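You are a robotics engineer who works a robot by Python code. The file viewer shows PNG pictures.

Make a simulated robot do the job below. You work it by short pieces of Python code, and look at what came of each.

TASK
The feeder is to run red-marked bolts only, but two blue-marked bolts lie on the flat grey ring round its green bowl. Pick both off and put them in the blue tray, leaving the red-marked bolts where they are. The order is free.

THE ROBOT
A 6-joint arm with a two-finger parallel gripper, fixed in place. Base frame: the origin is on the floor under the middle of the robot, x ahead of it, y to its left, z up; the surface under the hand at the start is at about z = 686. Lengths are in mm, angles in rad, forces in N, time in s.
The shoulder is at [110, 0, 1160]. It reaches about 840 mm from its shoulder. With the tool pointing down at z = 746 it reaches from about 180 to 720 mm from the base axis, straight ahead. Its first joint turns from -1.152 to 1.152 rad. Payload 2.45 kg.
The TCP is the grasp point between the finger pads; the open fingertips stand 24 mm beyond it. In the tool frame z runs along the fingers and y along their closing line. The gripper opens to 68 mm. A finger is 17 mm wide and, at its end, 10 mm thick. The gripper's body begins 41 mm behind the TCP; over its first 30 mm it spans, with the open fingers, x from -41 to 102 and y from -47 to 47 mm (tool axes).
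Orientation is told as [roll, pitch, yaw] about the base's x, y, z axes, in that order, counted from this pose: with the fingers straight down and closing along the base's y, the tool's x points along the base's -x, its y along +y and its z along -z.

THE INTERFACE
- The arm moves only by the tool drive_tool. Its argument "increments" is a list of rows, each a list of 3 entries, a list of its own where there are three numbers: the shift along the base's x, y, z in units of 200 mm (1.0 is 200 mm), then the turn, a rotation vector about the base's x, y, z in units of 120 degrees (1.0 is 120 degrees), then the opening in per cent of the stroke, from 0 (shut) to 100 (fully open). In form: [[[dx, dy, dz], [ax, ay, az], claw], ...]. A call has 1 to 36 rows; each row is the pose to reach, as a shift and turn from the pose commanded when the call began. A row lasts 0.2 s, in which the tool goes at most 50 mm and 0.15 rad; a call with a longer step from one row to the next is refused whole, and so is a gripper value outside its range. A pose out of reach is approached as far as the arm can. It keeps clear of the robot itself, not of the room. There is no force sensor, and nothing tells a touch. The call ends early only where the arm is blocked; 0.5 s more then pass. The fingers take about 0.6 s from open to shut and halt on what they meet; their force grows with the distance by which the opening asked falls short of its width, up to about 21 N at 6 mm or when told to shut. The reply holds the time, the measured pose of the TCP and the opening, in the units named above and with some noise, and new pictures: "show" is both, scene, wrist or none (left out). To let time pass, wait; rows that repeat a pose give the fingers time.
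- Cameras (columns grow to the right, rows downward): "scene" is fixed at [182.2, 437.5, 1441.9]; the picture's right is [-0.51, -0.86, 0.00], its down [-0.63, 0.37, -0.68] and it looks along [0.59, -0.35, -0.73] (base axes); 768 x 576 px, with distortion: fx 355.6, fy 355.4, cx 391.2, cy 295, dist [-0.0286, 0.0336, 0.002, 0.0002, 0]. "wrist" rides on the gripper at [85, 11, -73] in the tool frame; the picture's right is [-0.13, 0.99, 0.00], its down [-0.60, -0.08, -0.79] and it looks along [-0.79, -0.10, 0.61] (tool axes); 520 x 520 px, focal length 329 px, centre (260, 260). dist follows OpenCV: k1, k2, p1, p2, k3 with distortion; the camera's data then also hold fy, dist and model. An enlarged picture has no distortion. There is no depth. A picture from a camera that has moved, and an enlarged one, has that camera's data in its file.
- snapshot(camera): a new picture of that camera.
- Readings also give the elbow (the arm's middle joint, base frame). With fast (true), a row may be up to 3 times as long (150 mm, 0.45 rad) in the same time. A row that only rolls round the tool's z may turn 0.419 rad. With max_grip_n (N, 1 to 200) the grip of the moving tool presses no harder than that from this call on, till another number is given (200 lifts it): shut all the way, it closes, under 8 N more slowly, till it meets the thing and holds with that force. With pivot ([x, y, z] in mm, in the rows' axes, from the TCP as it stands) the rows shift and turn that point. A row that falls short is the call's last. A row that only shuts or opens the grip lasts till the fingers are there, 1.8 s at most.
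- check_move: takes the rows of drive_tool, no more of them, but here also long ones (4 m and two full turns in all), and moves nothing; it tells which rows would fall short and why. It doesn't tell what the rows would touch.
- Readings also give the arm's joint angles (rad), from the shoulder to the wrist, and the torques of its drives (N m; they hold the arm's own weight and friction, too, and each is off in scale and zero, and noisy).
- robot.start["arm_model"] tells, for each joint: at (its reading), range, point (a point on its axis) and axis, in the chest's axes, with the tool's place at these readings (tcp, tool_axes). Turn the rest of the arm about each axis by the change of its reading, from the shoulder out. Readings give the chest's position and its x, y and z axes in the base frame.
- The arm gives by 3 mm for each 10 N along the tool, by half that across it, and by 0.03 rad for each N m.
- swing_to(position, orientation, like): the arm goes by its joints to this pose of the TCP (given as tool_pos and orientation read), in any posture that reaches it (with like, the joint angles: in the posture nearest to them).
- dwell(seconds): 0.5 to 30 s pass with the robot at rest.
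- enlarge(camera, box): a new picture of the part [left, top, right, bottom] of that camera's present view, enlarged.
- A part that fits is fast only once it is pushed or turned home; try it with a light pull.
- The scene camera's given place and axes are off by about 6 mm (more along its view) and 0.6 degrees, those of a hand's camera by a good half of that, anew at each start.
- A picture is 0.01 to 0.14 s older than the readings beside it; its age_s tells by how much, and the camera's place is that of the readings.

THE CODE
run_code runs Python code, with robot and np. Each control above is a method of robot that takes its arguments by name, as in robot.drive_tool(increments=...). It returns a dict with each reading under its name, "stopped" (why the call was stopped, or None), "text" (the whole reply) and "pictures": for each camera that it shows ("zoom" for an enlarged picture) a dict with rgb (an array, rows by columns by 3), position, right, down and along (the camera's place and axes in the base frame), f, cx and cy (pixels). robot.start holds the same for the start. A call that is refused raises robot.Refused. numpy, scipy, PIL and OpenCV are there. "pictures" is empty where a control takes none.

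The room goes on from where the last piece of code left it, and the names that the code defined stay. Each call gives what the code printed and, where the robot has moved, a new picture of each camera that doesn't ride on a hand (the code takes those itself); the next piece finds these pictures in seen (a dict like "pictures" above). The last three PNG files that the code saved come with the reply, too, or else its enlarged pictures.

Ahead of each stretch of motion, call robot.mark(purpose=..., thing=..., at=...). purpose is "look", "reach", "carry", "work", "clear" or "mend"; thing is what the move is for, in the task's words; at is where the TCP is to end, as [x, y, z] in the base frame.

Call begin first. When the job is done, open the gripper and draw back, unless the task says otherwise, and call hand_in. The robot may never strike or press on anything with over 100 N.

Request:
begin()

```text
The code runs in /workdir/runs/start0.
time: 0.0
tool_pos: [495.5, 80.1, 1208.0]
orientation: [0.001, -0.002, -0.001]
gripper_width: 68.0
joint angles: [-0.206, 0.103, 0.0, 1.808, 0.0, 1.229, 0.206]
joint torques: [0.28, -6.95, -0.54, -5.13, 0.01, 0.04, 0.18]
elbow: [171.7, 11.0, 1471.1]
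chest position: [110.4, 0.2, 1159.3]
chest axes: [[1.0, -0.0002, 0.0], [0.0002, 1.0, 0.0], [0.0, 0.0, 1.0]]
at 0 s; pictures: scene
```

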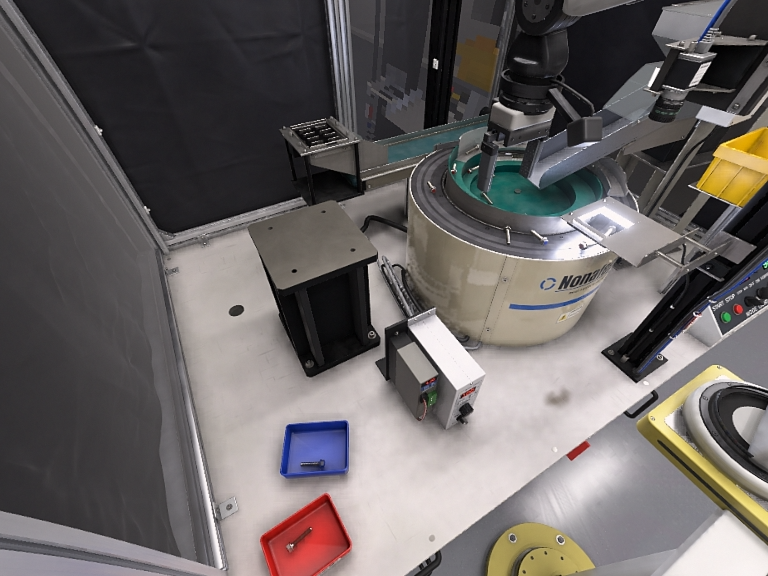

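```python
from PIL import Image
print(robot.start.keys())
print(robot.start['arm_model'])
for k,p in robot.start['pictures'].items():
    print(k,{a:b for a,b in p.items() if a!='rgb'})
z=robot.enlarge(camera='scene',box=[390,120,650,315])
print(z['text'])
Image.fromarray(z['pictures']['zoom']['rgb']).save('z1.png')
w=robot.snapshot(camera='wrist')
print({a:b for a,b in w['pictures']['wrist'].items() if a!='rgb'})
Image.fromarray(w['pictures']['wrist']['rgb']).save('w0.png')
z2=robot.enlarge(camera='scene',box=[240,400,400,576])
Image.fromarray(z2['pictures']['zoom']['rgb']).save('z2.png')
```

```text
dict_keys(['stopped', 'text', 'time', 'tool_pos', 'orientation', 'gripper_width', 'joint angles', 'joint torques', 'elbow', 'chest position', 'chest axes', 'pictures', 'arm_model'])
{'at': [-0.20612, 0.10332, 0.0, 1.80799, -0.00035, 1.22871, 0.20577], 'range': [[-1.11701, 1.11701], [-0.31416, 2.70526], [0.0, 0.0], [0.03491, 2.56563], [-2.86234, 2.86234], [-2.00713, 2.00713], [-3.00197, 3.00197]], 'point': [[0.0, 0.0, -118.0], [0.0, 0.0, 0.0], [9.6, 2.0, 94.5], [59.9, 12.5, 312.2], [170.6, 35.7, 302.5], [385.9, 80.7, 224.5], [386.0, 80.7, 158.5]], 'axis': [[0.0, 0.0, -1.0], [-0.2047, 0.9788, 0.0], [0.0, 0.0, 0.0], [-0.2047, 0.9788, 0.0], [0.9226, 0.193, -0.3341], [-0.2049, 0.9788, -0.0003], [0.0016, 0.0, -1.0]], 'slides': [False, False, False, False, False, False, False], 'tcp': [386.2, 80.7, 47.5], 'tool_axes': [[-1.0, -0.0006, -0.0016], [-0.0006, 1.0, 0.0], [0.0016, 0.0, -1.0]]}
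scene {'position': array([ 182.2,  437.5, 1441.9]), 'right': array([-0.5072, -0.8619,  0.    ]), 'down': array([-0.63  ,  0.3707, -0.6824]), 'along': array([ 0.5881, -0.3461, -0.731 ]), 'f': 355.6, 'cx': 391.2, 'cy': 295.0, 'fy': 355.4, 'dist': array([-0.0286,  0.0336,  0.002 ,  0.0002,  0.    ]), 'model': 'radial', 'age_s': 0.079}
wrist {'position': array([ 412.7,   91.5, 1281.7]), 'right': array([1.289e-01, 9.917e-01, 9.000e-04]), 'down': array([ 0.6033, -0.0791,  0.7936]), 'along': array([ 0.787 , -0.1017, -0.6085]), 'f': 329.3, 'cx': 260.0, 'cy': 260.0, 'age_s': 0.071}
2.93 times; it has an f, cx and cy of its own
{'position': array([ 412.7,   91.5, 1281.7]), 'right': array([1.289e-01, 9.917e-01, 9.000e-04]), 'down': array([ 0.6033, -0.0791,  0.7936]), 'along': array([ 0.787 , -0.1017, -0.6085]), 'f': 329.3, 'cx': 260.0, 'cy': 260.0, 'age_s': 0.071}
at 0 s; pictures: z1.png, w0.png, z2.png
```

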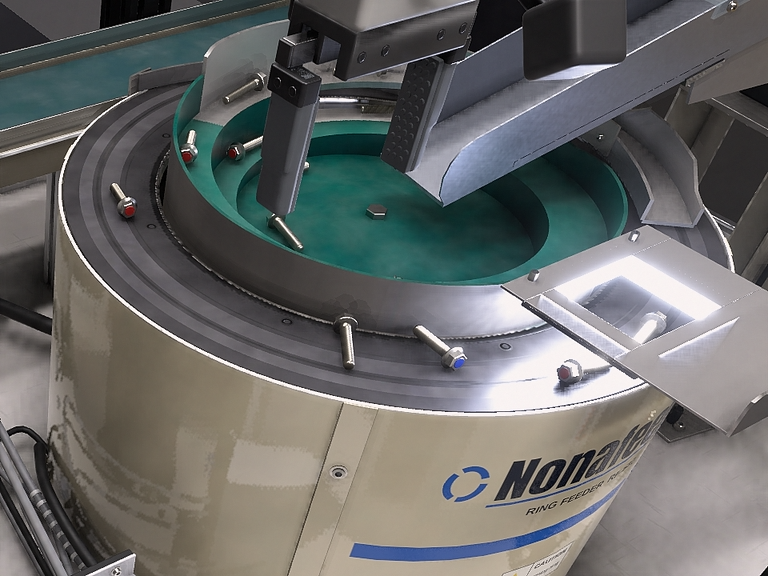

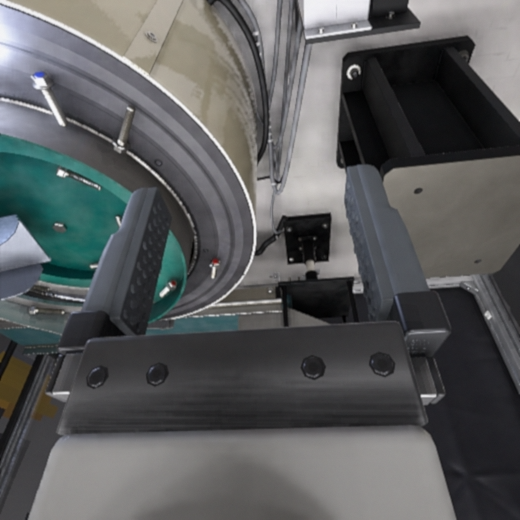

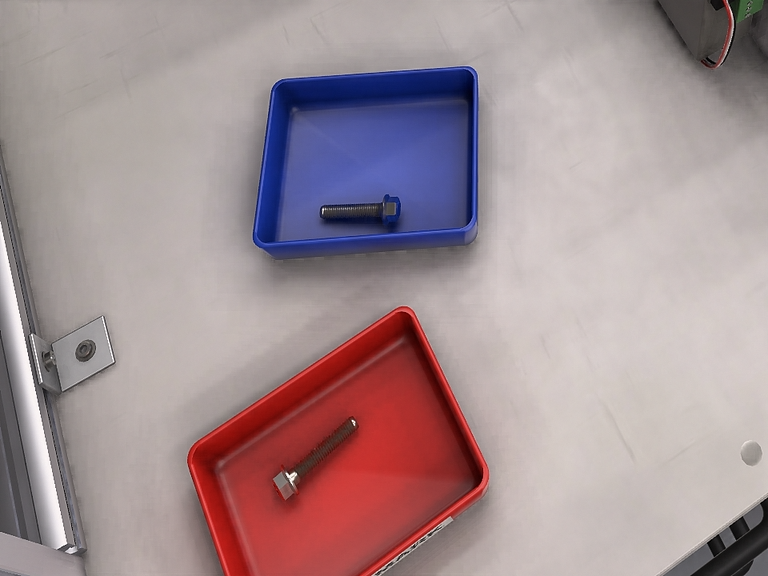

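```python
Z={}
def zoom(cam,box,name):
    z=robot.enlarge(camera=cam,box=box)
    p=z['pictures']['zoom']; Z[name]=p
    Image.fromarray(p['rgb']).save(name+'.png')
    print(name,p['rgb'].shape,{a:(np.round(b,3) if not isinstance(b,str) else b) for a,b in p.items() if a!='rgb'})
    return p
zoom('scene',[490,190,618,286],'a1')
zoom('wrist',[10,50,170,210],'a2')
zoom('scene',[540,130,668,226],'a3')
```

```text
a1 (576, 768, 3) {'position': array([ 182.2,  437.5, 1441.9]), 'right': array([-0.507, -0.862,  0.   ]), 'down': array([-0.63 ,  0.371, -0.682]), 'along': array([ 0.588, -0.346, -0.731]), 'f': np.float64(2110.4), 'cx': np.float64(-587.2), 'cy': np.float64(629.8), 'age_s': np.float64(0.079)}
a2 (520, 520, 3) {'position': array([ 412.7,   91.5, 1281.7]), 'right': array([0.129, 0.992, 0.001]), 'down': array([ 0.603, -0.079,  0.794]), 'along': array([ 0.787, -0.102, -0.608]), 'f': np.float64(1070.2), 'cx': np.float64(812.5), 'cy': np.float64(682.5), 'age_s': np.float64(0.071)}
a3 (576, 768, 3) {'position': array([ 182.2,  437.5, 1441.9]), 'right': array([-0.507, -0.862,  0.   ]), 'down': array([-0.63 ,  0.371, -0.682]), 'along': array([ 0.588, -0.346, -0.731]), 'f': np.float64(2108.6), 'cx': np.float64(-884.3), 'cy': np.float64(988.2), 'age_s': np.float64(0.079)}
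at 0 s; pictures: a1.png, a2.png, a3.png
```

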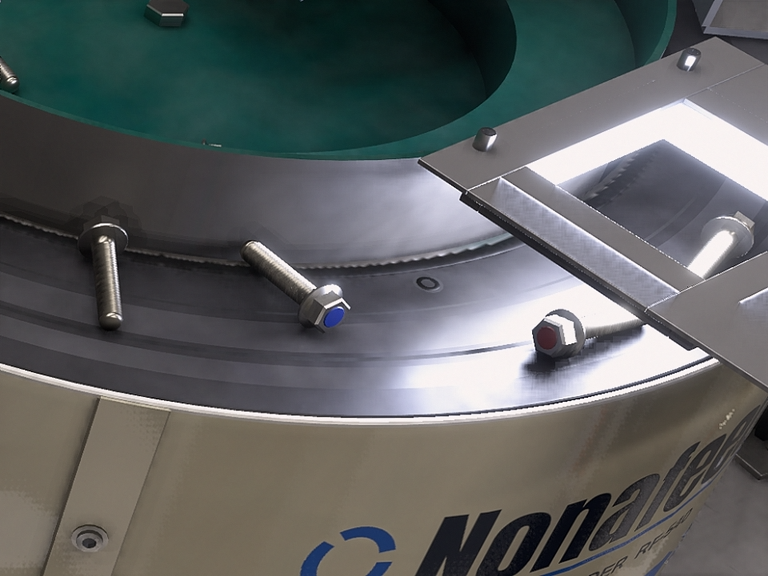

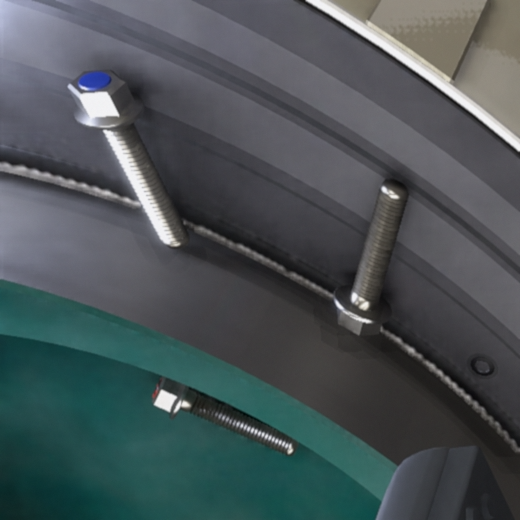

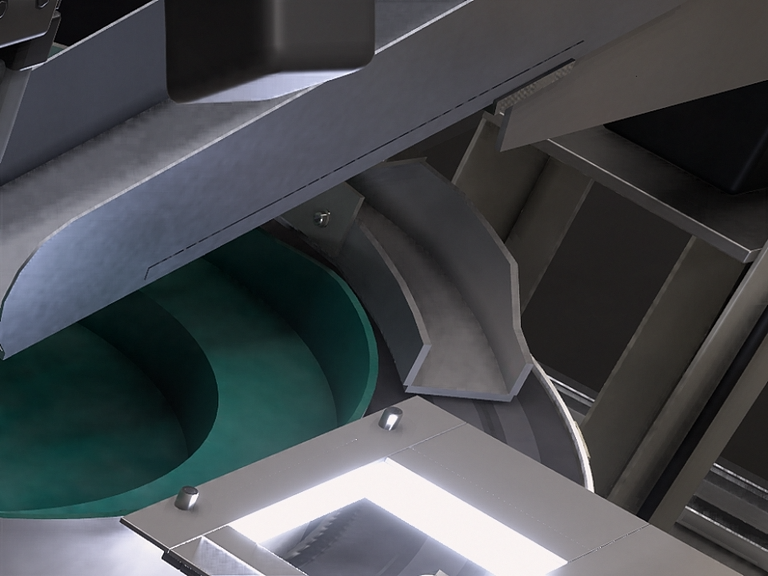

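```python
zoom('wrist',[90,100,150,160],'b1')
zoom('scene',[590,215,630,245],'b2')
zoom('wrist',[140,230,260,350],'b3')
```

```text
b1 (520, 520, 3) {'position': array([ 412.7,   91.5, 1281.7]), 'right': array([0.129, 0.992, 0.001]), 'down': array([ 0.603, -0.079,  0.794]), 'along': array([ 0.787, -0.102, -0.608]), 'f': np.float64(2853.8), 'cx': np.float64(1473.3), 'cy': np.float64(1386.7), 'age_s': np.float64(0.071)}
b2 (576, 768, 3) {'position': array([ 182.2,  437.5, 1441.9]), 'right': array([-0.507, -0.862,  0.   ]), 'down': array([-0.63 ,  0.371, -0.682]), 'along': array([ 0.588, -0.346, -0.731]), 'f': np.float64(5459.0), 'cx': np.float64(-2995.9), 'cy': np.float64(1297.8), 'age_s': np.float64(0.079)}
b3 (520, 520, 3) {'position': array([ 412.7,   91.5, 1281.7]), 'right': array([0.129, 0.992, 0.001]), 'down': array([ 0.603, -0.079,  0.794]), 'along': array([ 0.787, -0.102, -0.608]), 'f': np.float64(1426.9), 'cx': np.float64(520.0), 'cy': np.float64(130.0), 'age_s': np.float64(0.071)}
at 0 s; pictures: b1.png, b2.png, b3.png
```

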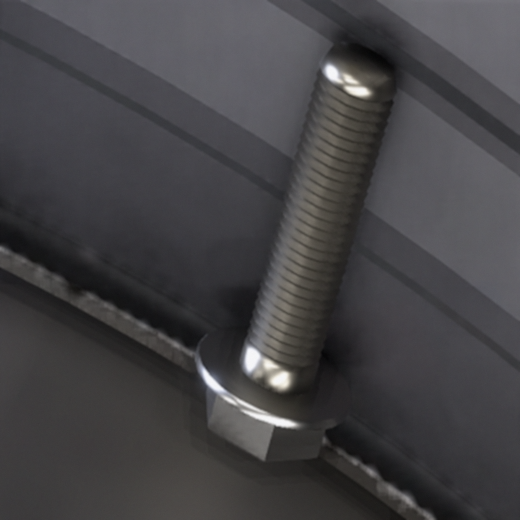

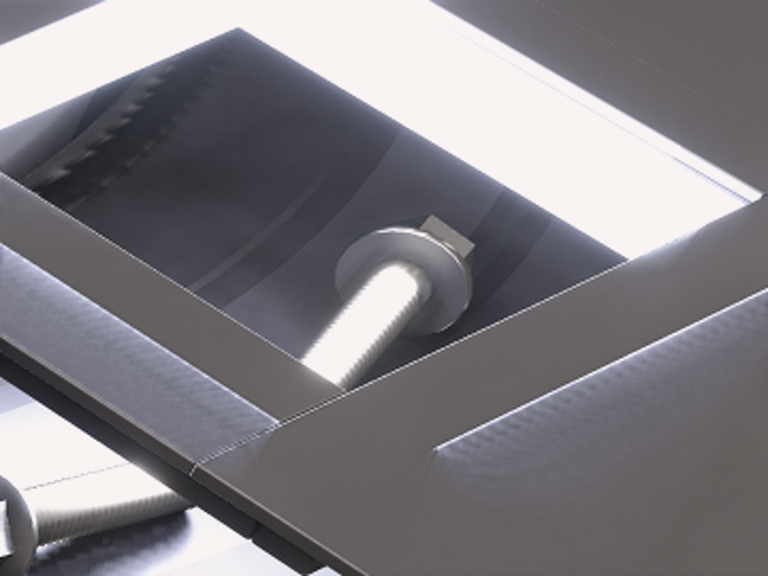

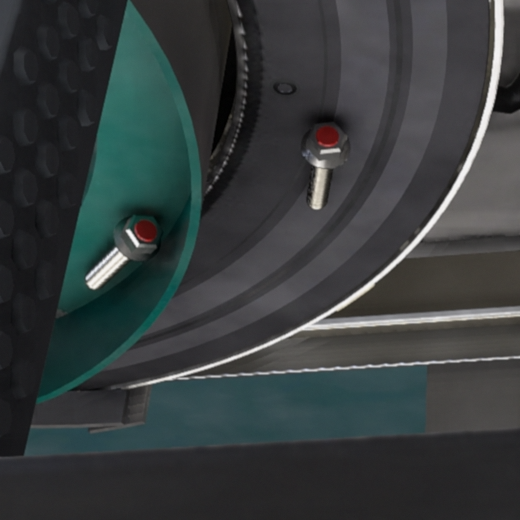

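```python
import cv2
def ray(p,u,v):
    if 'dist' in p and p.get('dist') is not None:
        K=np.array([[p['f'],0,p['cx']],[0,p.get('fy',p['f']),p['cy']],[0,0,1]])
        x,y=cv2.undistortPoints(np.array([[[u,v]]],float),K,np.array(p['dist']))[0,0]
    else:
        x=(u-p['cx'])/p['f']; y=(v-p['cy'])/p['f']
    d=np.array(p['along'])+x*np.array(p['right'])+y*np.array(p['down'])
    return np.array(p['position'],float),d/np.linalg.norm(d)
def tri(*obs):
    A=np.zeros((3,3));b=np.zeros(3);R=[]
    for p,u,v in obs:
        o,d=ray(p,u,v);M=np.eye(3)-np.outer(d,d);A+=M;b+=M@o;R.append((o,M))
    X=np.linalg.solve(A,b)
    return np.round(X,1),[round(float(np.linalg.norm(M@(X-o))),1) for o,M in R]
def onz(p,u,v,z):
    o,d=ray(p,u,v);return np.round(o+d*(z-o[2])/d[2],1)
def proj(p,X):
    d=np.array(X,float)-p['position']
    x=d@p['right']/(d@p['along']);y=d@p['down']/(d@p['along'])
    if 'dist' in p:
        k=p['dist'];r2=x*x+y*y;s=1+k[0]*r2+k[1]*r2*r2
        x,y=x*s+2*k[2]*x*y+k[3]*(r2+2*x*x),y*s+k[2]*(r2+2*y*y)+2*k[3]*x*y
    return np.round([p['cx']+p['f']*x,p['cy']+p['f']*y],1)
Z['z1']=z['pictures']['zoom'];Z['z2']=z2['pictures']['zoom'];W0=w['pictures']['wrist'];S0=robot.start['pictures']['scene']
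print('blue mark',tri((Z['a1'],333,317),(Z['a2'],94,81)))
print('blue tip',tri((Z['a1'],249,248),(Z['a2'],175,238)))
print('b2 tip',tri((Z['a1'],111,322),(Z['a2'],393,190)))
print('b2 flange',tri((Z['a1'],103,236),(Z['a2'],358,308)))
print('red left',tri((Z['z1'],129,211),(Z['b3'],327,136)))
print('red inbowl',tri((Z['z1'],187,157),(Z['b3'],146,231)))
print('hex centre',tri((Z['z1'],377,209),(W0,59,227)))
print('hole',tri((Z['z1'],287,321),(Z['a2'],483,365)))
print('hole2',tri((Z['z1'],152,227),(Z['b3'],285,88)))
print('chute tip',tri((Z['z1'],443,204),(W0,50,259)))
print('stand hole',tri((S0,294,270),(W0,418,190)), tri((S0,352,250),(W0,418,190)))
```

```text
blue mark (array([ 505.7, -102. , 1002.6]), [3.4, 3.4])
blue tip (array([ 546.2, -105.2, 1003.9]), [3.0, 3.0])
b2 tip (array([ 542.5,  -40.4, 1000.9]), [2.6, 2.6])
b2 flange (array([ 570.3,  -60.7, 1010.3]), [2.0, 2.0])
red left (array([ 758.2,  -13.9, 1012.3]), [1.1, 1.1])
red inbowl (array([ 764.2,  -70.4, 1039.1]), [1.2, 1.2])
hex centre (array([ 661.6, -178.4, 1015.8]), [1.0, 1.0])
hole (array([ 598.,  -35., 1004.]), [1.5, 1.5])
hole2 (array([ 740.1,  -23.4, 1005.5]), [0.4, 0.4])
chute tip (array([ 505.1,  -15.9, 1171.6]), [22.7, 22.7])
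stand hole (array([834.7, 318.1, 846.5]), [13.7, 13.7]) (array([ 675.6,  233.8, 1000.6]), [1.6, 1.6])
at 0 s; pictures: none, as the robot has not moved
```

```python
zoom('scene',[460,20,768,251],'c1')
zoom('wrist',[0,120,200,320],'c2')
zoom('scene',[440,110,568,206],'c3')
```

```text
c1 (576, 768, 3) {'position': array([ 182.2,  437.5, 1441.9]), 'right': array([-0.507, -0.862,  0.   ]), 'down': array([-0.63 ,  0.371, -0.682]), 'along': array([ 0.588, -0.346, -0.731]), 'f': np.float64(876.7), 'cx': np.float64(-161.0), 'cy': np.float64(684.6), 'age_s': np.float64(0.079)}
c2 (520, 520, 3) {'position': array([ 412.7,   91.5, 1281.7]), 'right': array([0.129, 0.992, 0.001]), 'down': array([ 0.603, -0.079,  0.794]), 'along': array([ 0.787, -0.102, -0.608]), 'f': np.float64(856.1), 'cx': np.float64(676.0), 'cy': np.float64(364.0), 'age_s': np.float64(0.071)}
c3 (576, 768, 3) {'position': array([ 182.2,  437.5, 1441.9]), 'right': array([-0.507, -0.862,  0.   ]), 'down': array([-0.63 ,  0.371, -0.682]), 'along': array([ 0.588, -0.346, -0.731]), 'f': np.float64(2099.6), 'cx': np.float64(-286.3), 'cy': np.float64(1103.7), 'age_s': np.float64(0.079)}
at 0 s; pictures: c1.png, c2.png, c3.png
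```

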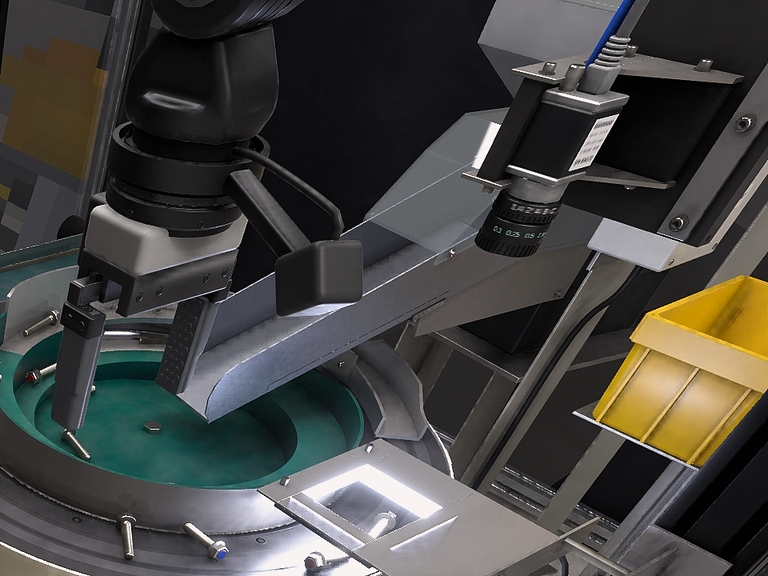

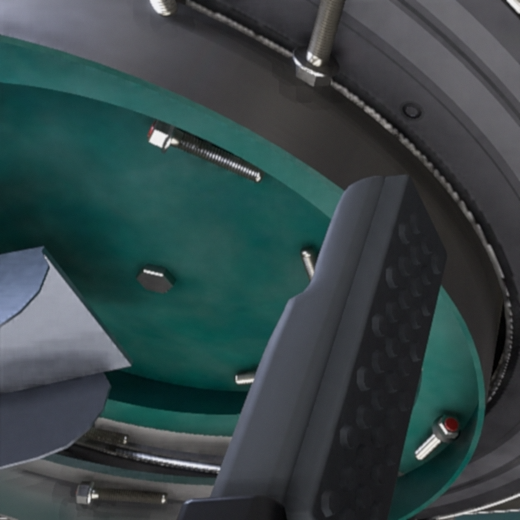

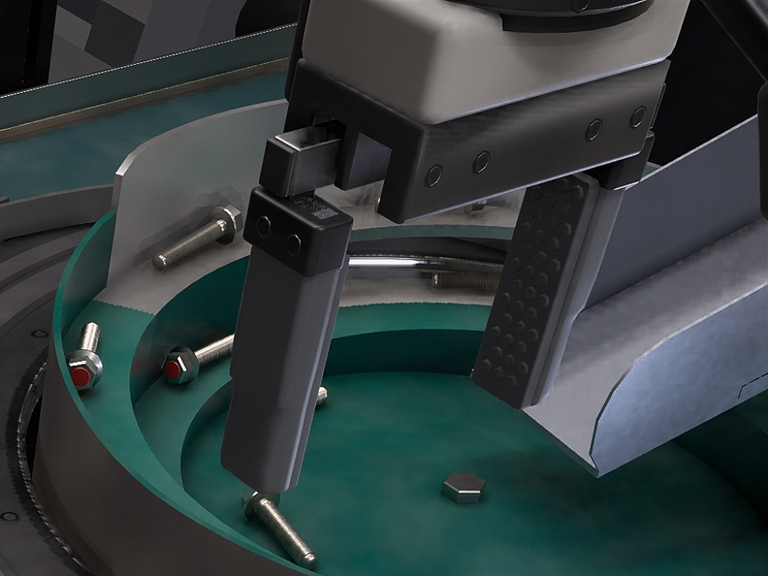

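```python
from scipy.spatial.transform import Rotation as Rot
R0=np.diag([-1.,1,-1])
def toolR(o): return Rot.from_euler('xyz',o).as_matrix()@R0
tp=np.array(robot.start['tool_pos']);Rt=toolR(robot.start['orientation'])
for t in [(-8.5,-34,24),(8.5,-34,24),(8.5,-44,24),(-8.5,44,24),(8.5,44,24),(8.5,34,24)]:
    X=tp+Rt@np.array(t);print(t,proj(Z['c3'],X),proj(W0,X),proj(Z['c2'],X))
print('chute corner near',tri((Z['c3'],598,477),(Z['c2'],44,247)))
print('chute corner',tri((Z['c3'],598,477),(Z['c2'],131,366)))
print('hex',tri((Z['c3'],464,482),(Z['c2'],155,281)))
zoom('wrist',[120,160,200,240],'d1');zoom('wrist',[320,140,400,220],'d2')
for t in [(-8.5,-34,24),(8.5,-34,24),(8.5,-44,24),(-8.5,34,24),(8.5,44,24),(8.5,34,24)]:
    X=tp+Rt@np.array(t);print(t,proj(Z['d1'],X),proj(Z['d2'],X))
```

```text
(-8.5, -34, 24) [425.9 400.8] [179.3 214.3] [466.1 245.2]
(8.5, -34, 24) [476.  431.7] [164.6 181.7] [428.1 160.4]
(8.5, -44, 24) [506.5 421. ] [139.  184.4] [361.4 167.5]
(-8.5, 44, 24) [175.  486.2] [373.3 195.9] [970.5 197.3]
(8.5, 44, 24) [222.7 520.6] [380.2 158.9] [988.6 101.1]
(8.5, 34, 24) [256.7 508.6] [350.9 162. ] [912.4 109.1]
chute corner near (array([ 613.7, -185.5, 1040.9]), [3.4, 3.4])
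chute corner (array([ 497. ,   -5.9, 1178.5]), [23.7, 23.7])
hex (array([ 663.3, -179.5, 1015. ]), [1.7, 1.7])
d1 (520, 520, 3) {'position': array([ 412.7,   91.5, 1281.7]), 'right': array([0.129, 0.992, 0.001]), 'down': array([ 0.603, -0.079,  0.794]), 'along': array([ 0.787, -0.102, -0.608]), 'f': np.float64(2140.4), 'cx': np.float64(910.0), 'cy': np.float64(650.0), 'age_s': np.float64(0.071)}
d2 (520, 520, 3) {'position': array([ 412.7,   91.5, 1281.7]), 'right': array([0.129, 0.992, 0.001]), 'down': array([ 0.603, -0.079,  0.794]), 'along': array([ 0.787, -0.102, -0.608]), 'f': np.float64(2140.4), 'cx': np.float64(-390.0), 'cy': np.float64(780.0), 'age_s': np.float64(0.071)}
(-8.5, -34, 24) [385.3 352.9] [-914.7  482.9]
(8.5, -34, 24) [290.1 141. ] [-1009.9   271. ]
(8.5, -44, 24) [123.5 158.6] [-1176.5   288.6]
(-8.5, 34, 24) [1475.9  249.4] [175.9 379.4]
(8.5, 44, 24) [1691.5   -7.3] [391.5 122.7]
(8.5, 34, 24) [1501.1   12.8] [201.1 142.8]
at 0 s; pictures: d1.png, d2.png
```

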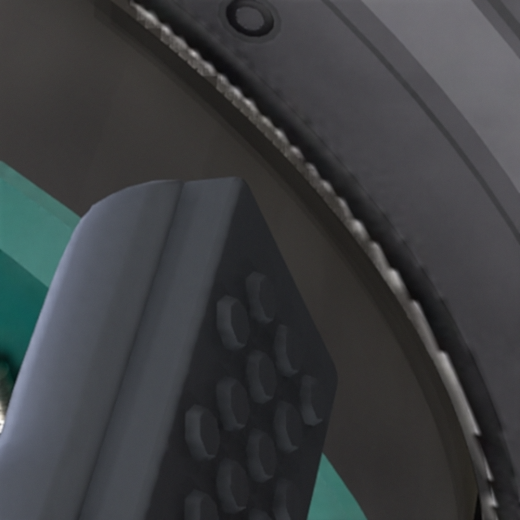

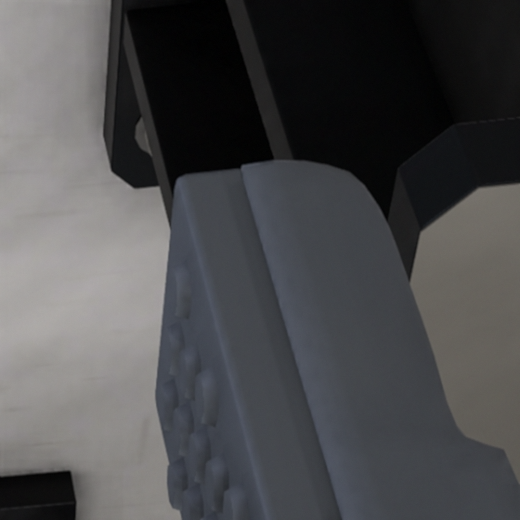

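```python
zoom('scene',[240,190,400,310],'e1')
zoom('wrist',[330,20,520,210],'e2')
zoom('wrist',[370,130,520,280],'e3')
```

```text
e1 (576, 768, 3) {'position': array([ 182.2,  437.5, 1441.9]), 'right': array([-0.507, -0.862,  0.   ]), 'down': array([-0.63 ,  0.371, -0.682]), 'along': array([ 0.588, -0.346, -0.731]), 'f': np.float64(1693.0), 'cx': np.float64(725.3), 'cy': np.float64(504.5), 'age_s': np.float64(0.079)}
e2 (520, 520, 3) {'position': array([ 412.7,   91.5, 1281.7]), 'right': array([0.129, 0.992, 0.001]), 'down': array([ 0.603, -0.079,  0.794]), 'along': array([ 0.787, -0.102, -0.608]), 'f': np.float64(901.2), 'cx': np.float64(-191.6), 'cy': np.float64(656.8), 'age_s': np.float64(0.071)}
e3 (520, 520, 3) {'position': array([ 412.7,   91.5, 1281.7]), 'right': array([0.129, 0.992, 0.001]), 'down': array([ 0.603, -0.079,  0.794]), 'along': array([ 0.787, -0.102, -0.608]), 'f': np.float64(1141.5), 'cx': np.float64(-381.3), 'cy': np.float64(450.7), 'age_s': np.float64(0.071)}
at 0 s; pictures: e1.png, e2.png, e3.png
```

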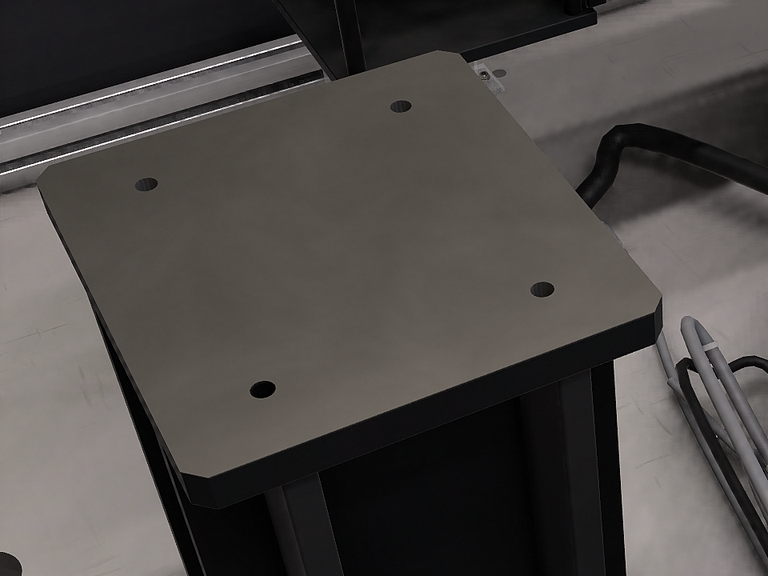

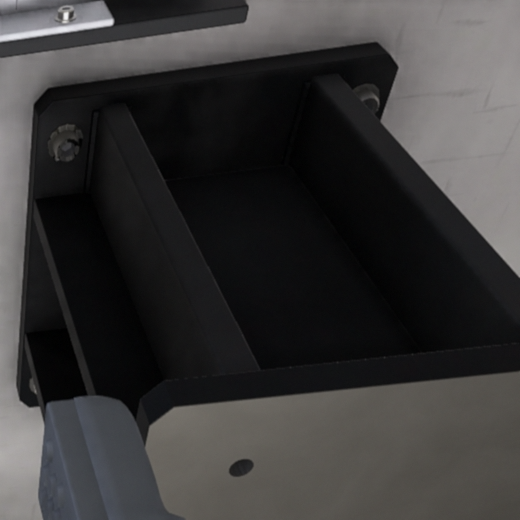

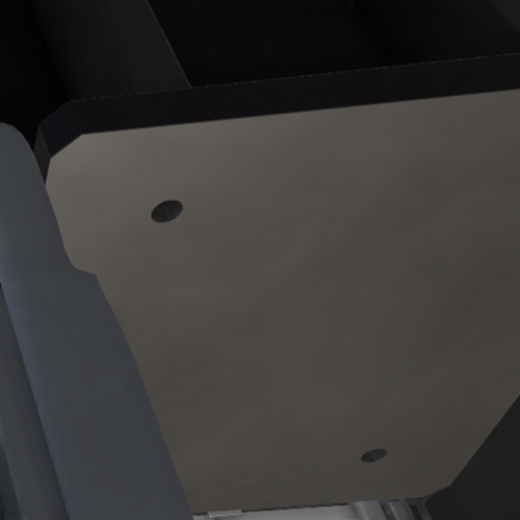

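```python
zoom('scene',[290,290,450,410],'e4')
zoom('scene',[400,150,496,222],'e5')
zoom('scene',[266,410,370,488],'e6')
```

```text
e4 (576, 768, 3) {'position': array([ 182.2,  437.5, 1441.9]), 'right': array([-0.507, -0.862,  0.   ]), 'down': array([-0.63 ,  0.371, -0.682]), 'along': array([ 0.588, -0.346, -0.731]), 'f': np.float64(1701.2), 'cx': np.float64(486.0), 'cy': np.float64(24.2), 'age_s': np.float64(0.079)}
e5 (576, 768, 3) {'position': array([ 182.2,  437.5, 1441.9]), 'right': array([-0.507, -0.862,  0.   ]), 'down': array([-0.63 ,  0.371, -0.682]), 'along': array([ 0.588, -0.346, -0.731]), 'f': np.float64(2804.2), 'cx': np.float64(-66.8), 'cy': np.float64(1153.2), 'age_s': np.float64(0.079)}
e6 (576, 768, 3) {'position': array([ 182.2,  437.5, 1441.9]), 'right': array([-0.507, -0.862,  0.   ]), 'down': array([-0.63 ,  0.371, -0.682]), 'along': array([ 0.588, -0.346, -0.731]), 'f': np.float64(2610.6), 'cx': np.float64(923.5), 'cy': np.float64(-845.5), 'age_s': np.float64(0.079)}
at 0 s; pictures: e4.png, e5.png, e6.png
```

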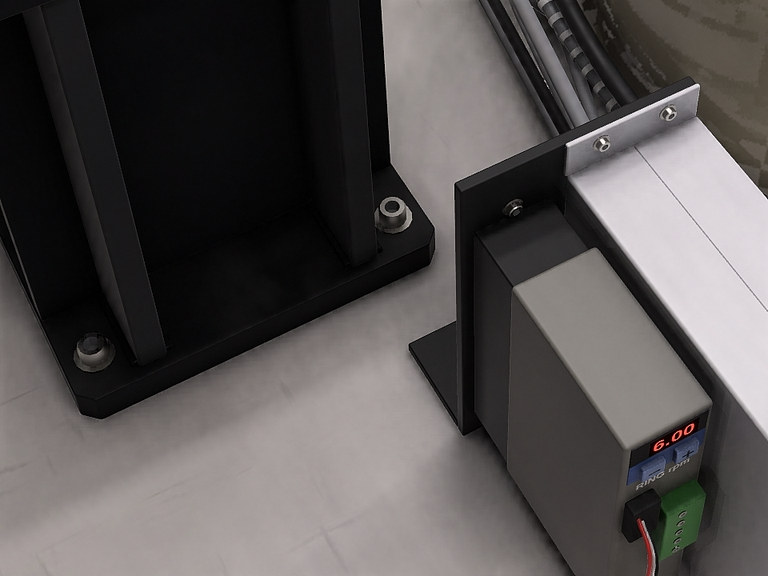

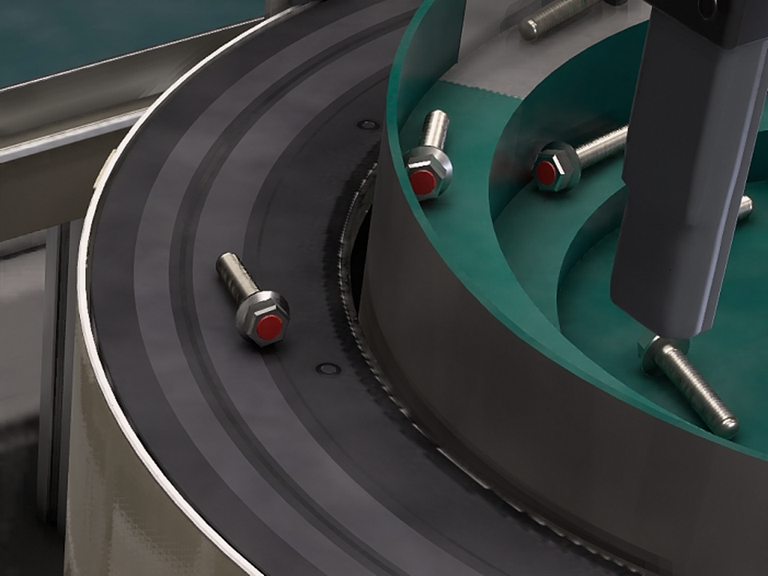

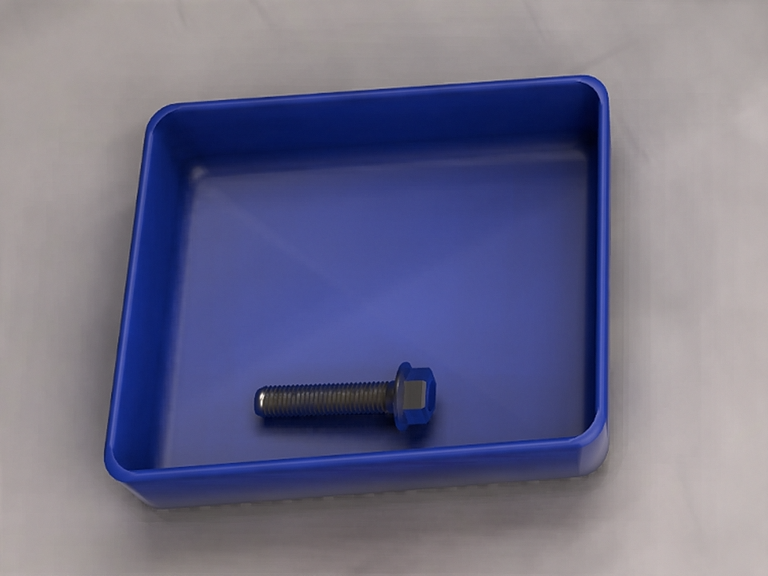

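```python
from scipy.optimize import least_squares
Z['W0']=W0;Z['S0']=S0
def iswrist(p): return abs(p['position'][2]-1441.9)>0.5
def corr(p,x):
    d=x[6:12] if iswrist(p) else x[0:6]
    B=np.array([p['right'],p['down'],p['along']]).T
    B2=B@Rot.from_rotvec(d[3:6]).as_matrix()
    q=dict(p);q['position']=np.array(p['position'])+B@d[:3];q['right'],q['down'],q['along']=B2.T
    return q
def projf(p,X):
    d=np.array(X,float)-p['position']
    x=d@p['right']/(d@p['along']);y=d@p['down']/(d@p['along'])
    if 'dist' in p:
        k=p['dist'];r2=x*x+y*y;s=1+k[0]*r2+k[1]*r2*r2
        x,y=x*s+2*k[2]*x*y+k[3]*(r2+2*x*x),y*s+k[2]*(r2+2*y*y)+2*k[3]*x*y
    return np.array([p['cx']+p['f']*x,p['cy']+p['f']*y])
OBS={
'bluemark':[('a1',333,317),('a2',94,81)],
'b2tip':[('a1',111,321),('a2',393,191)],
'bluetip':[('a1',251,250),('a2',174,236)],
'redL':[('e5',269,328),('b3',327,136)],
'redLtip':[('e5',227,263),('b3',317,203)],
'redB':[('e5',423,181),('b3',146,231)],
'hex':[('c3',464,482),('c2',155,280)],
'hole1':[('z1',287,321),('a2',483,365)],
'hole2':[('e5',328,369),('b3',285,88)],
'st1':[('e1',542,289),('e3',166,211)],
'st2':[('e1',146,184),('e3',373,455)],
'stc1':[('e1',655,312),('e3',83,134)],
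'stb':[('e4',392,206),('e2',66,149)],
'ctl':[('e4',604,145),('e2',66,12)],
'chute':[('c3',598,477),('c2',44,247)],
'screw':[('a1',90,539),('W0',151,37)],
}
# fingertip corners (tool frame) seen at the start pose
FING=[('d1',(8.5,-34.7,24),242,178),('d1',(-8.5,-34.7,24),337,380),('d2',(8.5,34.7,24),176,178),('d2',(-8.5,34.7,24),156,395),
      ('c3',(-8.5,-34.7,24),472,377),('c3',(8.5,-34.7,24),521,408)]
def camtool(p):  # tool pose consistent with the nominal wrist camera data
    return None
# tool pose at start implied by the wrist camera's data
Bt=np.array([[-0.129,0.9917,0],[-0.603,-0.079,-0.7936],[-0.787,-0.1017,0.6085]]).T
Bw=np.array([W0['right'],W0['down'],W0['along']]).T
print(np.round(Rt.T@Bw,4).T, Rt.T@(W0['position']-tp))
def solve(OBS,extra=None,verbose=True):
    names=list(OBS);P0=[tri(*[(Z[n],u,v) for n,u,v in OBS[k]])[0] for k in names]
    x0=np.r_[np.zeros(12),np.ravel(P0)]
    def res(x):
        r=list(x[0:3]/np.array([4,4,7]))+list(x[3:6]/0.007)+list(x[6:9]/np.array([2,2,3.5]))+list(x[9:12]/0.004)
        P={k:x[12+3*i:15+3*i] for i,k in enumerate(names)}
        for k in names:
            for n,u,v in OBS[k]:
                p=corr(Z[n],x);s=max(1.0,p['f']*0.0008)
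                r+=list((projf(p,P[k])-(u,v))/s)
        for n,t,u,v in FING:
            p=corr(Z[n],x);X=tp+Rt@np.array(t)
            s=p['f']*(0.6 if iswrist(Z[n]) else 1.0)/np.linalg.norm(X-p['position'])
            r+=list((projf(p,X)-(u,v))/s)
        if extra: r+=list(extra(P))
        return np.array(r)
    s=least_squares(res,x0,x_scale='jac',loss='soft_l1')
    C=np.linalg.inv(s.jac.T@s.jac);sd=np.sqrt(np.diag(C))
    P={k:s.x[12+3*i:15+3*i] for i,k in enumerate(names)}
    if verbose:
        print('cost',s.cost,'x',np.round(s.x[:12],4))
        for i,k in enumerate(names):
            print(k,np.round(P[k],1),np.round(sd[12+3*i:15+3*i],1),[np.round(projf(corr(Z[n],s.x),P[k])-(u,v),1).tolist() for n,u,v in OBS[k]])
    return s.x[:12],P
X,P=solve(OBS,lambda P:[(P['hole1'][2]-P['hole2'][2])/0.3,(P['st1'][2]-P['st2'][2])/0.3,(P['st1'][2]-P['stc1'][2])/0.3])
```

```text
[[-1.279e-01  9.918e-01  3.000e-04]
 [-6.050e-01 -7.770e-02 -7.925e-01]
 [-7.859e-01 -1.015e-01  6.100e-01]] [ 82.66379307  11.39105412 -73.85412108]
cost 6.269593635162133 x [-6.8188e+00  1.7391e+00  2.3843e+00 -7.3000e-03 -1.6000e-03 -7.2000e-03
  1.9250e+00 -1.8215e+00  4.5820e-01 -1.0000e-04  1.0000e-03  1.2000e-03]
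bluemark [ 511.4 -104.3  990.4] [1.7 2.9 3.9] [[0.5, 0.1], [0.1, 0.1]]
b2tip [551.3 -43.4 985.3] [2.  2.1 3.8] [[-0.3, -0.2], [-0.1, -0.1]]
bluetip [ 555.4 -112.1  986.4] [2.3 3.2 4.2] [[-0.1, -0.1], [-0.0, -0.0]]
redL [779.7 -18.4 991.9] [5.5 2.3 4.2] [[-0.1, -0.3], [-0.0, -0.1]]
redLtip [822.7 -32.7 988.2] [6.4 2.6 4.5] [[-0.4, -1.7], [-0.0, -0.5]]
redB [ 793.7  -82.  1015.1] [6.1 3.3 4.2] [[0.1, 0.3], [0.0, 0.1]]
hex [ 697.8 -212.3  978. ] [6.8 7.4 6.9] [[1.0, 1.0], [0.2, 0.5]]
hole1 [611.7 -40.6 983.8] [2.9 2.2 4.1] [[0.2, 0.5], [0.0, 0.2]]
hole2 [762.9 -29.1 983.8] [5.1 2.3 4.1] [[0.4, -0.0], [0.1, 0.1]]
st1 [681.8 239.7 991.2] [3.7 2.1 3.7] [[0.5, -0.3], [0.2, 0.1]]
st2 [830.4 358.5 991.2] [6.  3.8 3.7] [[-0.3, 0.3], [-0.2, -0.1]]
stc1 [646.7 206.9 991.2] [3.2 1.7 3.6] [[-0.3, -0.5], [-0.1, -0.2]]
stb [671.  215.4 716.9] [4.4 2.4 8.2] [[0.8, 0.8], [0.3, 0.6]]
ctl [545.7 175.2 880.1] [2.2 1.5 5.1] [[-0.3, -0.2], [-0.1, -0.1]]
chute [ 643.1 -217.9 1007.6] [5.6 7.6 6.3] [[-1.1, -0.6], [-0.3, -0.3]]
screw [517.7 -24.2 919.9] [2.  2.3 4.9] [[-0.2, -0.1], [-0.1, -0.1]]
at 0 s; pictures: none, as the robot has not moved
```

```python
def C(n): return corr(Z[n],X)
zr=984
print('blue flange',onz(C('a1'),322,306,zr+8.5),onz(C('a2'),107,110,zr+8.5))
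print('b2 flange',onz(C('a1'),103,236,zr+8.5),onz(C('a2'),358,308,zr+8.5))
print('red R',onz(C('a1'),546,338,zr+9),onz(C('a1'),640,322,zr+4))
print('under',onz(C('b2'),405,280,zr+8.5))
for zz in (1010,1025,1040):
    print(zz,'plate',[onz(C('a1'),u,v,zz)[:2].tolist() for u,v in [(420,160),(714,38),(650,305),(768,400),(686,100)]])
# outer ring circle
def circ(pts):
    pts=np.array(pts)[:,:2];A=np.c_[2*pts,np.ones(len(pts))];s=np.linalg.lstsq(A,(pts**2).sum(1),rcond=None)[0]
    r=np.sqrt(s[2]+s[0]**2+s[1]**2);return np.round(s[:2],1),round(r,1),np.round(np.linalg.norm(pts-s[:2],axis=1)-r,1)
print('outer',circ([onz(C(n),u,v,zr) for n,u,v in [('a1',0,368),('a1',200,408),('a1',400,420),('a1',600,395),('e5',82,280),('e5',130,445),('e5',240,570),('e5',140,125),('e5',270,22),('a3',590,480),('a3',560,400)]]))
print('inner',circ([onz(C(n),u,v,zr) for n,u,v in [('a1',0,216),('a1',160,253),('a1',330,266),('a1',480,243),('e5',343,260),('e5',400,405),('e5',520,512),('e5',368,175)]]))
for zz in (1005,1015,1025,1035):
    print(zz,'rim',circ([onz(C(n),u,v,zz) for n,u,v in [('a1',0,95),('a1',150,143),('a1',300,158),('a1',400,158),('e5',388,130),('e5',440,250),('e5',560,365),('e5',700,437),('a3',377,360),('a3',340,280)]]),
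      circ([onz(C(n),u,v,zz) for n,u,v in [('c2',0,35),('c2',150,78),('c2',300,163),('c2',450,305),('c2',485,400),('c2',450,490)]]))
for zz in (686,715):
    print('tray',zz,[onz(C('e6'),u,v,zz)[:2].tolist() for u,v in [(148,104),(608,73),(607,440),(102,478)]])
print('floor',[onz(C('e6'),u,v,689)[:2].tolist() for u,v in [(195,175),(590,148),(590,475),(140,505),(260,402),(430,398)]])
# lens: on the vertical over the window
wc=onz(C('c1'),372,495,1020);o,d=ray(C('c1'),508,240);t=np.linalg.lstsq(d[:2,None],(wc-o)[:2],rcond=None)[0][0];print('window',wc,'lens',o+t*d)
```

```text
blue flange [ 516.  -102.8  992.5] [ 517.7 -104.2  992.5]
b2 flange [581.7 -65.7 992.5] [581.2 -66.5 992.5]
red R [ 466.7 -153.8  993. ] [ 459.8 -194.9  988. ]
under [ 473.2 -254.6  992.5]
1010 plate [[543.9, -171.9], [544.0, -328.5], [450.6, -173.9], [401.6, -166.3], [522.1, -284.3]]
1025 plate [[531.4, -150.4], [531.5, -301.5], [441.3, -152.3], [394.0, -145.0], [510.4, -258.8]]
1040 plate [[518.9, -128.8], [519.0, -274.5], [432.1, -130.7], [386.5, -123.6], [498.6, -233.4]]
outer (array([ 700.9, -215.5]), np.float64(264.8), array([ 0.4, -0.7, -0.6, -1.2, -0.8,  1. ,  1.6, -0.7, -0.2,  0.6,  0.6]))
inner (array([ 701., -215.]), np.float64(183.4), array([ 0.7, -0.9,  0.5, -0.2, -0.7, -0.8,  0.7,  0.7]))
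1005 rim (array([ 719.3, -241.4]), np.float64(178.3), array([-1.4,  1.9,  0.4,  1.7,  4.2, -2.7, -1.7, -1.5,  2.3, -3.3])) (array([ 730.6, -262.7]), np.float64(210.3), array([-2.5,  2.7,  1.1, -0.7, -1.8,  1.2]))
1015 rim (array([ 706.9, -225.6]), np.float64(174.2), array([-1.3,  1.8,  0.4,  1.7,  4.1, -2.7, -1.7, -1.5,  2.2, -3.2])) (array([ 719. , -249.6]), np.float64(202.5), array([-2.5,  2.6,  1. , -0.6, -1.7,  1.1]))
1025 rim (array([ 694.7, -209.8]), np.float64(170.0), array([-1.3,  1.8,  0.3,  1.6,  4. , -2.6, -1.7, -1.4,  2.2, -3.2])) (array([ 707.4, -236.7]), np.float64(194.9), array([-2.4,  2.5,  1. , -0.6, -1.7,  1.1]))
1035 rim (array([ 682.4, -194. ]), np.float64(165.9), array([-1.2,  1.7,  0.3,  1.6,  3.9, -2.5, -1.6, -1.4,  2.1, -3.1])) (array([ 695.8, -223.7]), np.float64(187.3), array([-2.3,  2.4,  0.9, -0.6, -1.6,  1. ]))
tray 686 [[569.9, 480.3], [510.9, 359.5], [419.0, 403.5], [477.8, 524.2]]
tray 715 [[555.1, 478.9], [498.3, 362.7], [410.0, 405.0], [466.6, 521.1]]
floor [[541.6, 475.3], [492.0, 373.9], [412.4, 411.3], [465.2, 517.3], [473.8, 480.9], [451.7, 440.6]]
window [ 483.7 -232.6 1020. ] lens [ 484.40407567 -232.28892948 1217.39573458]
at 0 s; pictures: none, as the robot has not moved
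```

```python
zoom('scene',[620,20,768,131],'f1')
for zz in (1220,1240,1260,1280,1300,1320):
    print(zz,[onz(C('c1'),u,v,zz)[:2].tolist() for u,v in [(508,240),(463,175),(492,188),(512,70),(553,82),(545,95),(592,110),(630,97)]])
print('post foot',onz(C('S0'),635,380,686),onz(C('S0'),602,352,686))
print(robot.check_move(increments=[[[(528-495.5)/200,(-106-80)/200,(1010-1208)/200],[0,0,-12/120],40]])['text'])
print(robot.check_move(increments=[[[(500-495.5)/200,(425-80)/200,(720-1208)/200],[0,0,-12/120],40]])['text'])
```

```text
f1 (576, 768, 3) {'position': array([ 182.2,  437.5, 1441.9]), 'right': array([-0.507, -0.862,  0.   ]), 'down': array([-0.63 ,  0.371, -0.682]), 'along': array([ 0.588, -0.346, -0.731]), 'f': np.float64(1813.0), 'cx': np.float64(-1141.3), 'cy': np.float64(1402.7), 'age_s': np.float64(0.079)}
1220 [[480.9, -224.3], [571.4, -311.5], [544.1, -304.6], [733.6, -627.1], [688.6, -619.7], [666.5, -570.6], [618.9, -561.1], [625.1, -631.5]]
1240 [[454.0, -163.4], [536.2, -242.6], [511.4, -236.3], [683.6, -529.3], [642.7, -522.6], [622.6, -478.0], [579.4, -469.3], [585.0, -533.4]]
1260 [[427.0, -102.4], [501.0, -173.7], [478.7, -168.0], [633.5, -431.6], [596.8, -425.5], [578.7, -385.4], [539.9, -377.6], [544.9, -435.2]]
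1280 [[400.1, -41.4], [465.8, -104.7], [446.0, -99.7], [583.5, -333.8], [550.9, -328.5], [534.8, -292.8], [500.3, -285.9], [504.8, -337.0]]
1300 [[373.1, 19.5], [430.6, -35.8], [413.3, -31.4], [533.5, -236.1], [505.0, -231.4], [491.0, -200.2], [460.8, -194.2], [464.7, -238.9]]
1320 [[346.2, 80.5], [395.4, 33.1], [380.6, 36.9], [483.5, -138.3], [459.1, -134.3], [447.1, -107.6], [421.2, -102.4], [424.6, -140.7]]
post foot [ 258.6 -271.6  686. ] [ 349.6 -270.6  686. ]
every row is in reach
every row is in reach
at 0 s; pictures: scene, f1.png
```

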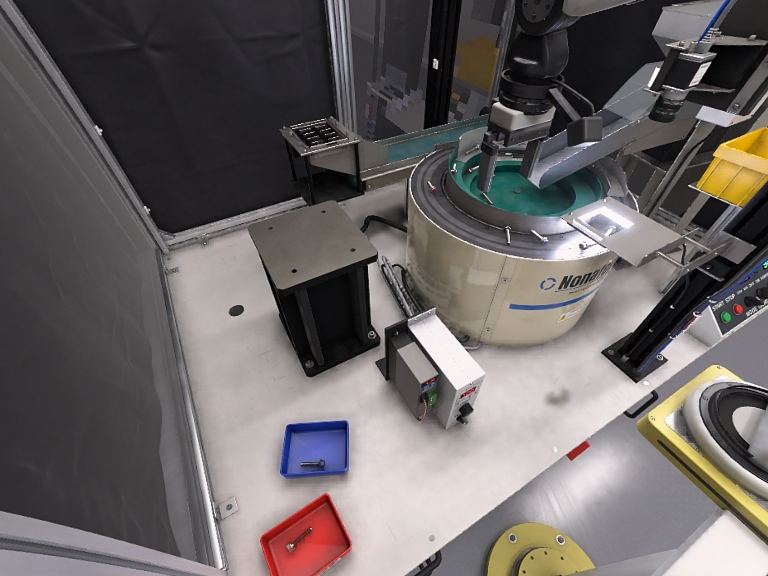

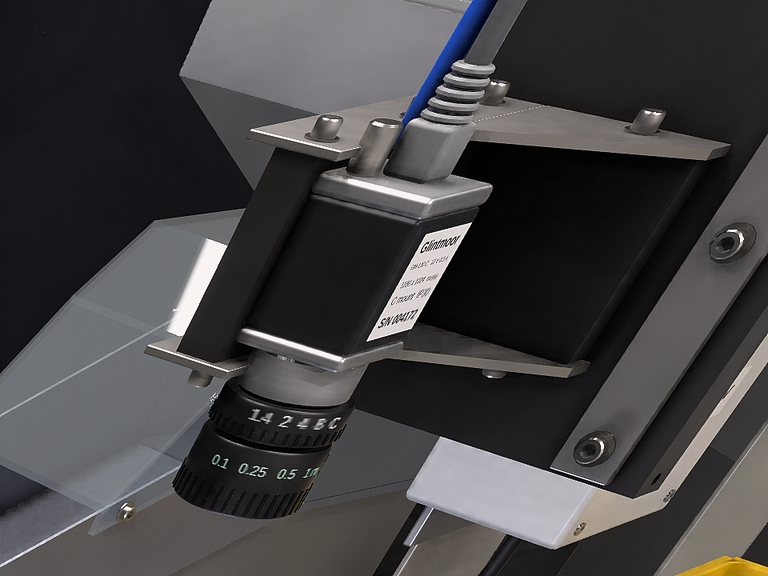

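```python
from scipy.interpolate import CubicSpline, PchipInterpolator
CMD={'p':np.array([495.5,80.1,1208.0]),'yaw':0.0,'g':68.0}
def plan(wps,yaw=None,g=None,step=42,yspan=(0,1),gspan=(0,1),nmin=3):
    pts=np.array([CMD['p']]+[np.array(q,float) for q in wps])
    yaw=CMD['yaw'] if yaw is None else yaw; g=CMD['g'] if g is None else g
    s=np.r_[0,np.cumsum(np.linalg.norm(np.diff(pts,axis=0),axis=1)+1e-6)]
    cs=PchipInterpolator(s,pts,axis=0)
    ss=np.linspace(0,s[-1],600);PP=cs(ss);L=np.r_[0,np.cumsum(np.linalg.norm(np.diff(PP,axis=0),axis=1)+1e-9)]
    for n in range(nmin,37):
        k=np.arange(1,n+1);ramp=min(3,n/2)
        v=np.minimum(1,np.minimum(k,n+1-k)/(ramp+0.5));f=np.cumsum(v)/v.sum()
        Q=np.array([np.interp(f*L[-1],L,PP[:,i]) for i in range(3)]).T
        Y=CMD['yaw']+(yaw-CMD['yaw'])*np.clip((f-yspan[0])/(yspan[1]-yspan[0]),0,1)
        G=CMD['g']+(g-CMD['g'])*np.clip((f-gspan[0])/(gspan[1]-gspan[0]),0,1)
        if np.linalg.norm(np.diff(np.vstack([CMD['p'],Q]),axis=0),axis=1).max()<=step and np.abs(np.diff(np.r_[CMD['yaw'],Y])).max()<=8.4: break
    else: raise Exception('too long')
    rows=[[((q-CMD['p'])/200).tolist(),[0,0,float((y-CMD['yaw'])/120)],float(np.clip(gg/68*100,0,100))] for q,y,gg in zip(Q,Y,G)]
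    return rows,Q,Y,G
def go(pl,show='wrist',**kw):
    rows,Q,Y,G=pl
    r=robot.drive_tool(increments=rows,**({'show':show} if show else {}),**kw)
    CMD.update(p=Q[-1].copy(),yaw=float(Y[-1]),g=float(G[-1]))
    print(r['text']);print('stopped',r['stopped'],'cmd',CMD)
    return r
def snap(name,cam='wrist',save=True):
    r=robot.snapshot(camera=cam);p=r['pictures'][cam];Z[name]=p
    if save: Image.fromarray(p['rgb']).save(name+'.png')
    print(name,np.round(p['position'],1),r.get('tool_pos'),r.get('orientation'))
    return r
robot.mark(purpose='reach',thing='first blue-marked bolt',at=[528,-106,1010])
pl=plan([(520,-60,1135),(526,-102,1085)],yaw=-10,g=30,gspan=(0,0.8))
print(np.round(pl[1]))
r1=go(pl,show=None)
s1=snap('W1')
```

```text
[[ 498.   69. 1205.]
 [ 502.   46. 1198.]
 [ 508.   14. 1184.]
 [ 514.  -22. 1163.]
 [ 519.  -55. 1139.]
 [ 523.  -81. 1114.]
 [ 525.  -95. 1095.]
 [ 526. -102. 1085.]]
time: 2.0
tool_pos: [526.9, -101.5, 1086.4]
orientation: [0.004, 0.0, -0.173]
gripper_width: 30.1
joint angles: [0.243, 0.361, 0.0, 1.857, 0.003, 0.925, -0.07]
joint torques: [0.16, -9.25, -0.56, -4.16, -0.09, 0.01, 0.22]
elbow: [247.0, -31.0, 1447.0]
joints allow a turn about the tool's z of: [2.967, -2.793]
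chest position: [110.4, 0.2, 1159.3]
chest axes: [[1.0, 0.0, 0.0], [0.0, 1.0, 0.0], [0.0, 0.0, 1.0]]
stopped None cmd {'p': array([ 526., -102., 1085.]), 'yaw': -9.999999999999998, 'g': 30.0}
W1 [ 446.   -77.6 1158.5] None None
at 2 s; pictures: scene, W1.png
```

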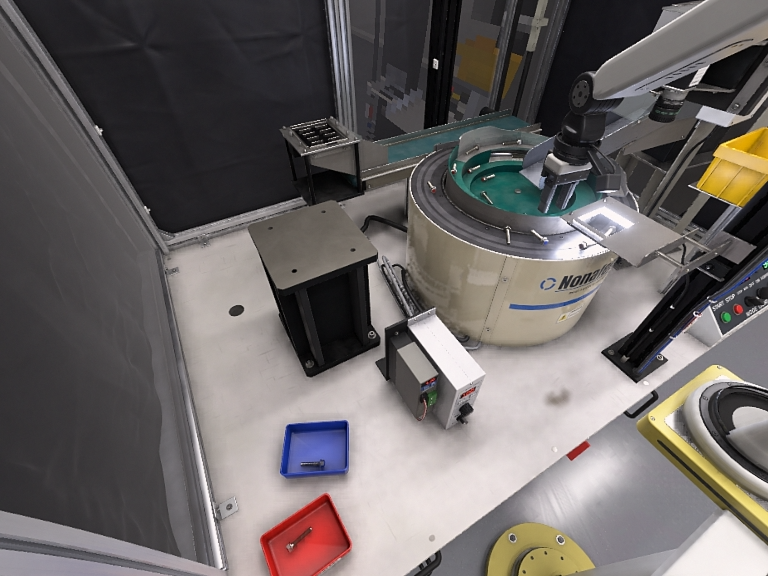

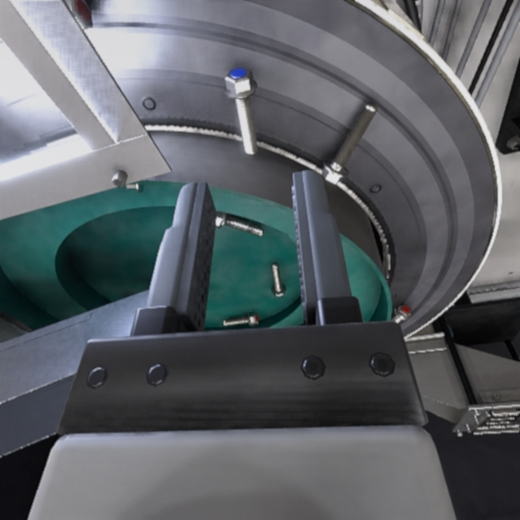

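```python
zoom('wrist',[130,50,280,200],'g1')
zoom('wrist',[290,90,410,210],'g2')
zoom('scene',[490,150,618,246],'g3')
```

```text
g1 (520, 520, 3) {'position': array([ 446. ,  -77.6, 1158.5]), 'right': array([0.299, 0.954, 0.003]), 'down': array([ 0.581, -0.184,  0.793]), 'along': array([ 0.757, -0.236, -0.609]), 'f': np.float64(1141.5), 'cx': np.float64(450.7), 'cy': np.float64(728.0), 'age_s': np.float64(0.085)}
g2 (520, 520, 3) {'position': array([ 446. ,  -77.6, 1158.5]), 'right': array([0.299, 0.954, 0.003]), 'down': array([ 0.581, -0.184,  0.793]), 'along': array([ 0.757, -0.236, -0.609]), 'f': np.float64(1426.9), 'cx': np.float64(-130.0), 'cy': np.float64(736.7), 'age_s': np.float64(0.085)}
g3 (576, 768, 3) {'position': array([ 182.1,  437.6, 1441.9]), 'right': array([-0.507, -0.862,  0.   ]), 'down': array([-0.63 ,  0.371, -0.682]), 'along': array([ 0.588, -0.346, -0.731]), 'f': np.float64(2106.8), 'cx': np.float64(-585.8), 'cy': np.float64(867.8), 'age_s': np.float64(0.093)}
at 2 s; pictures: g1.png, g2.png, g3.png
```

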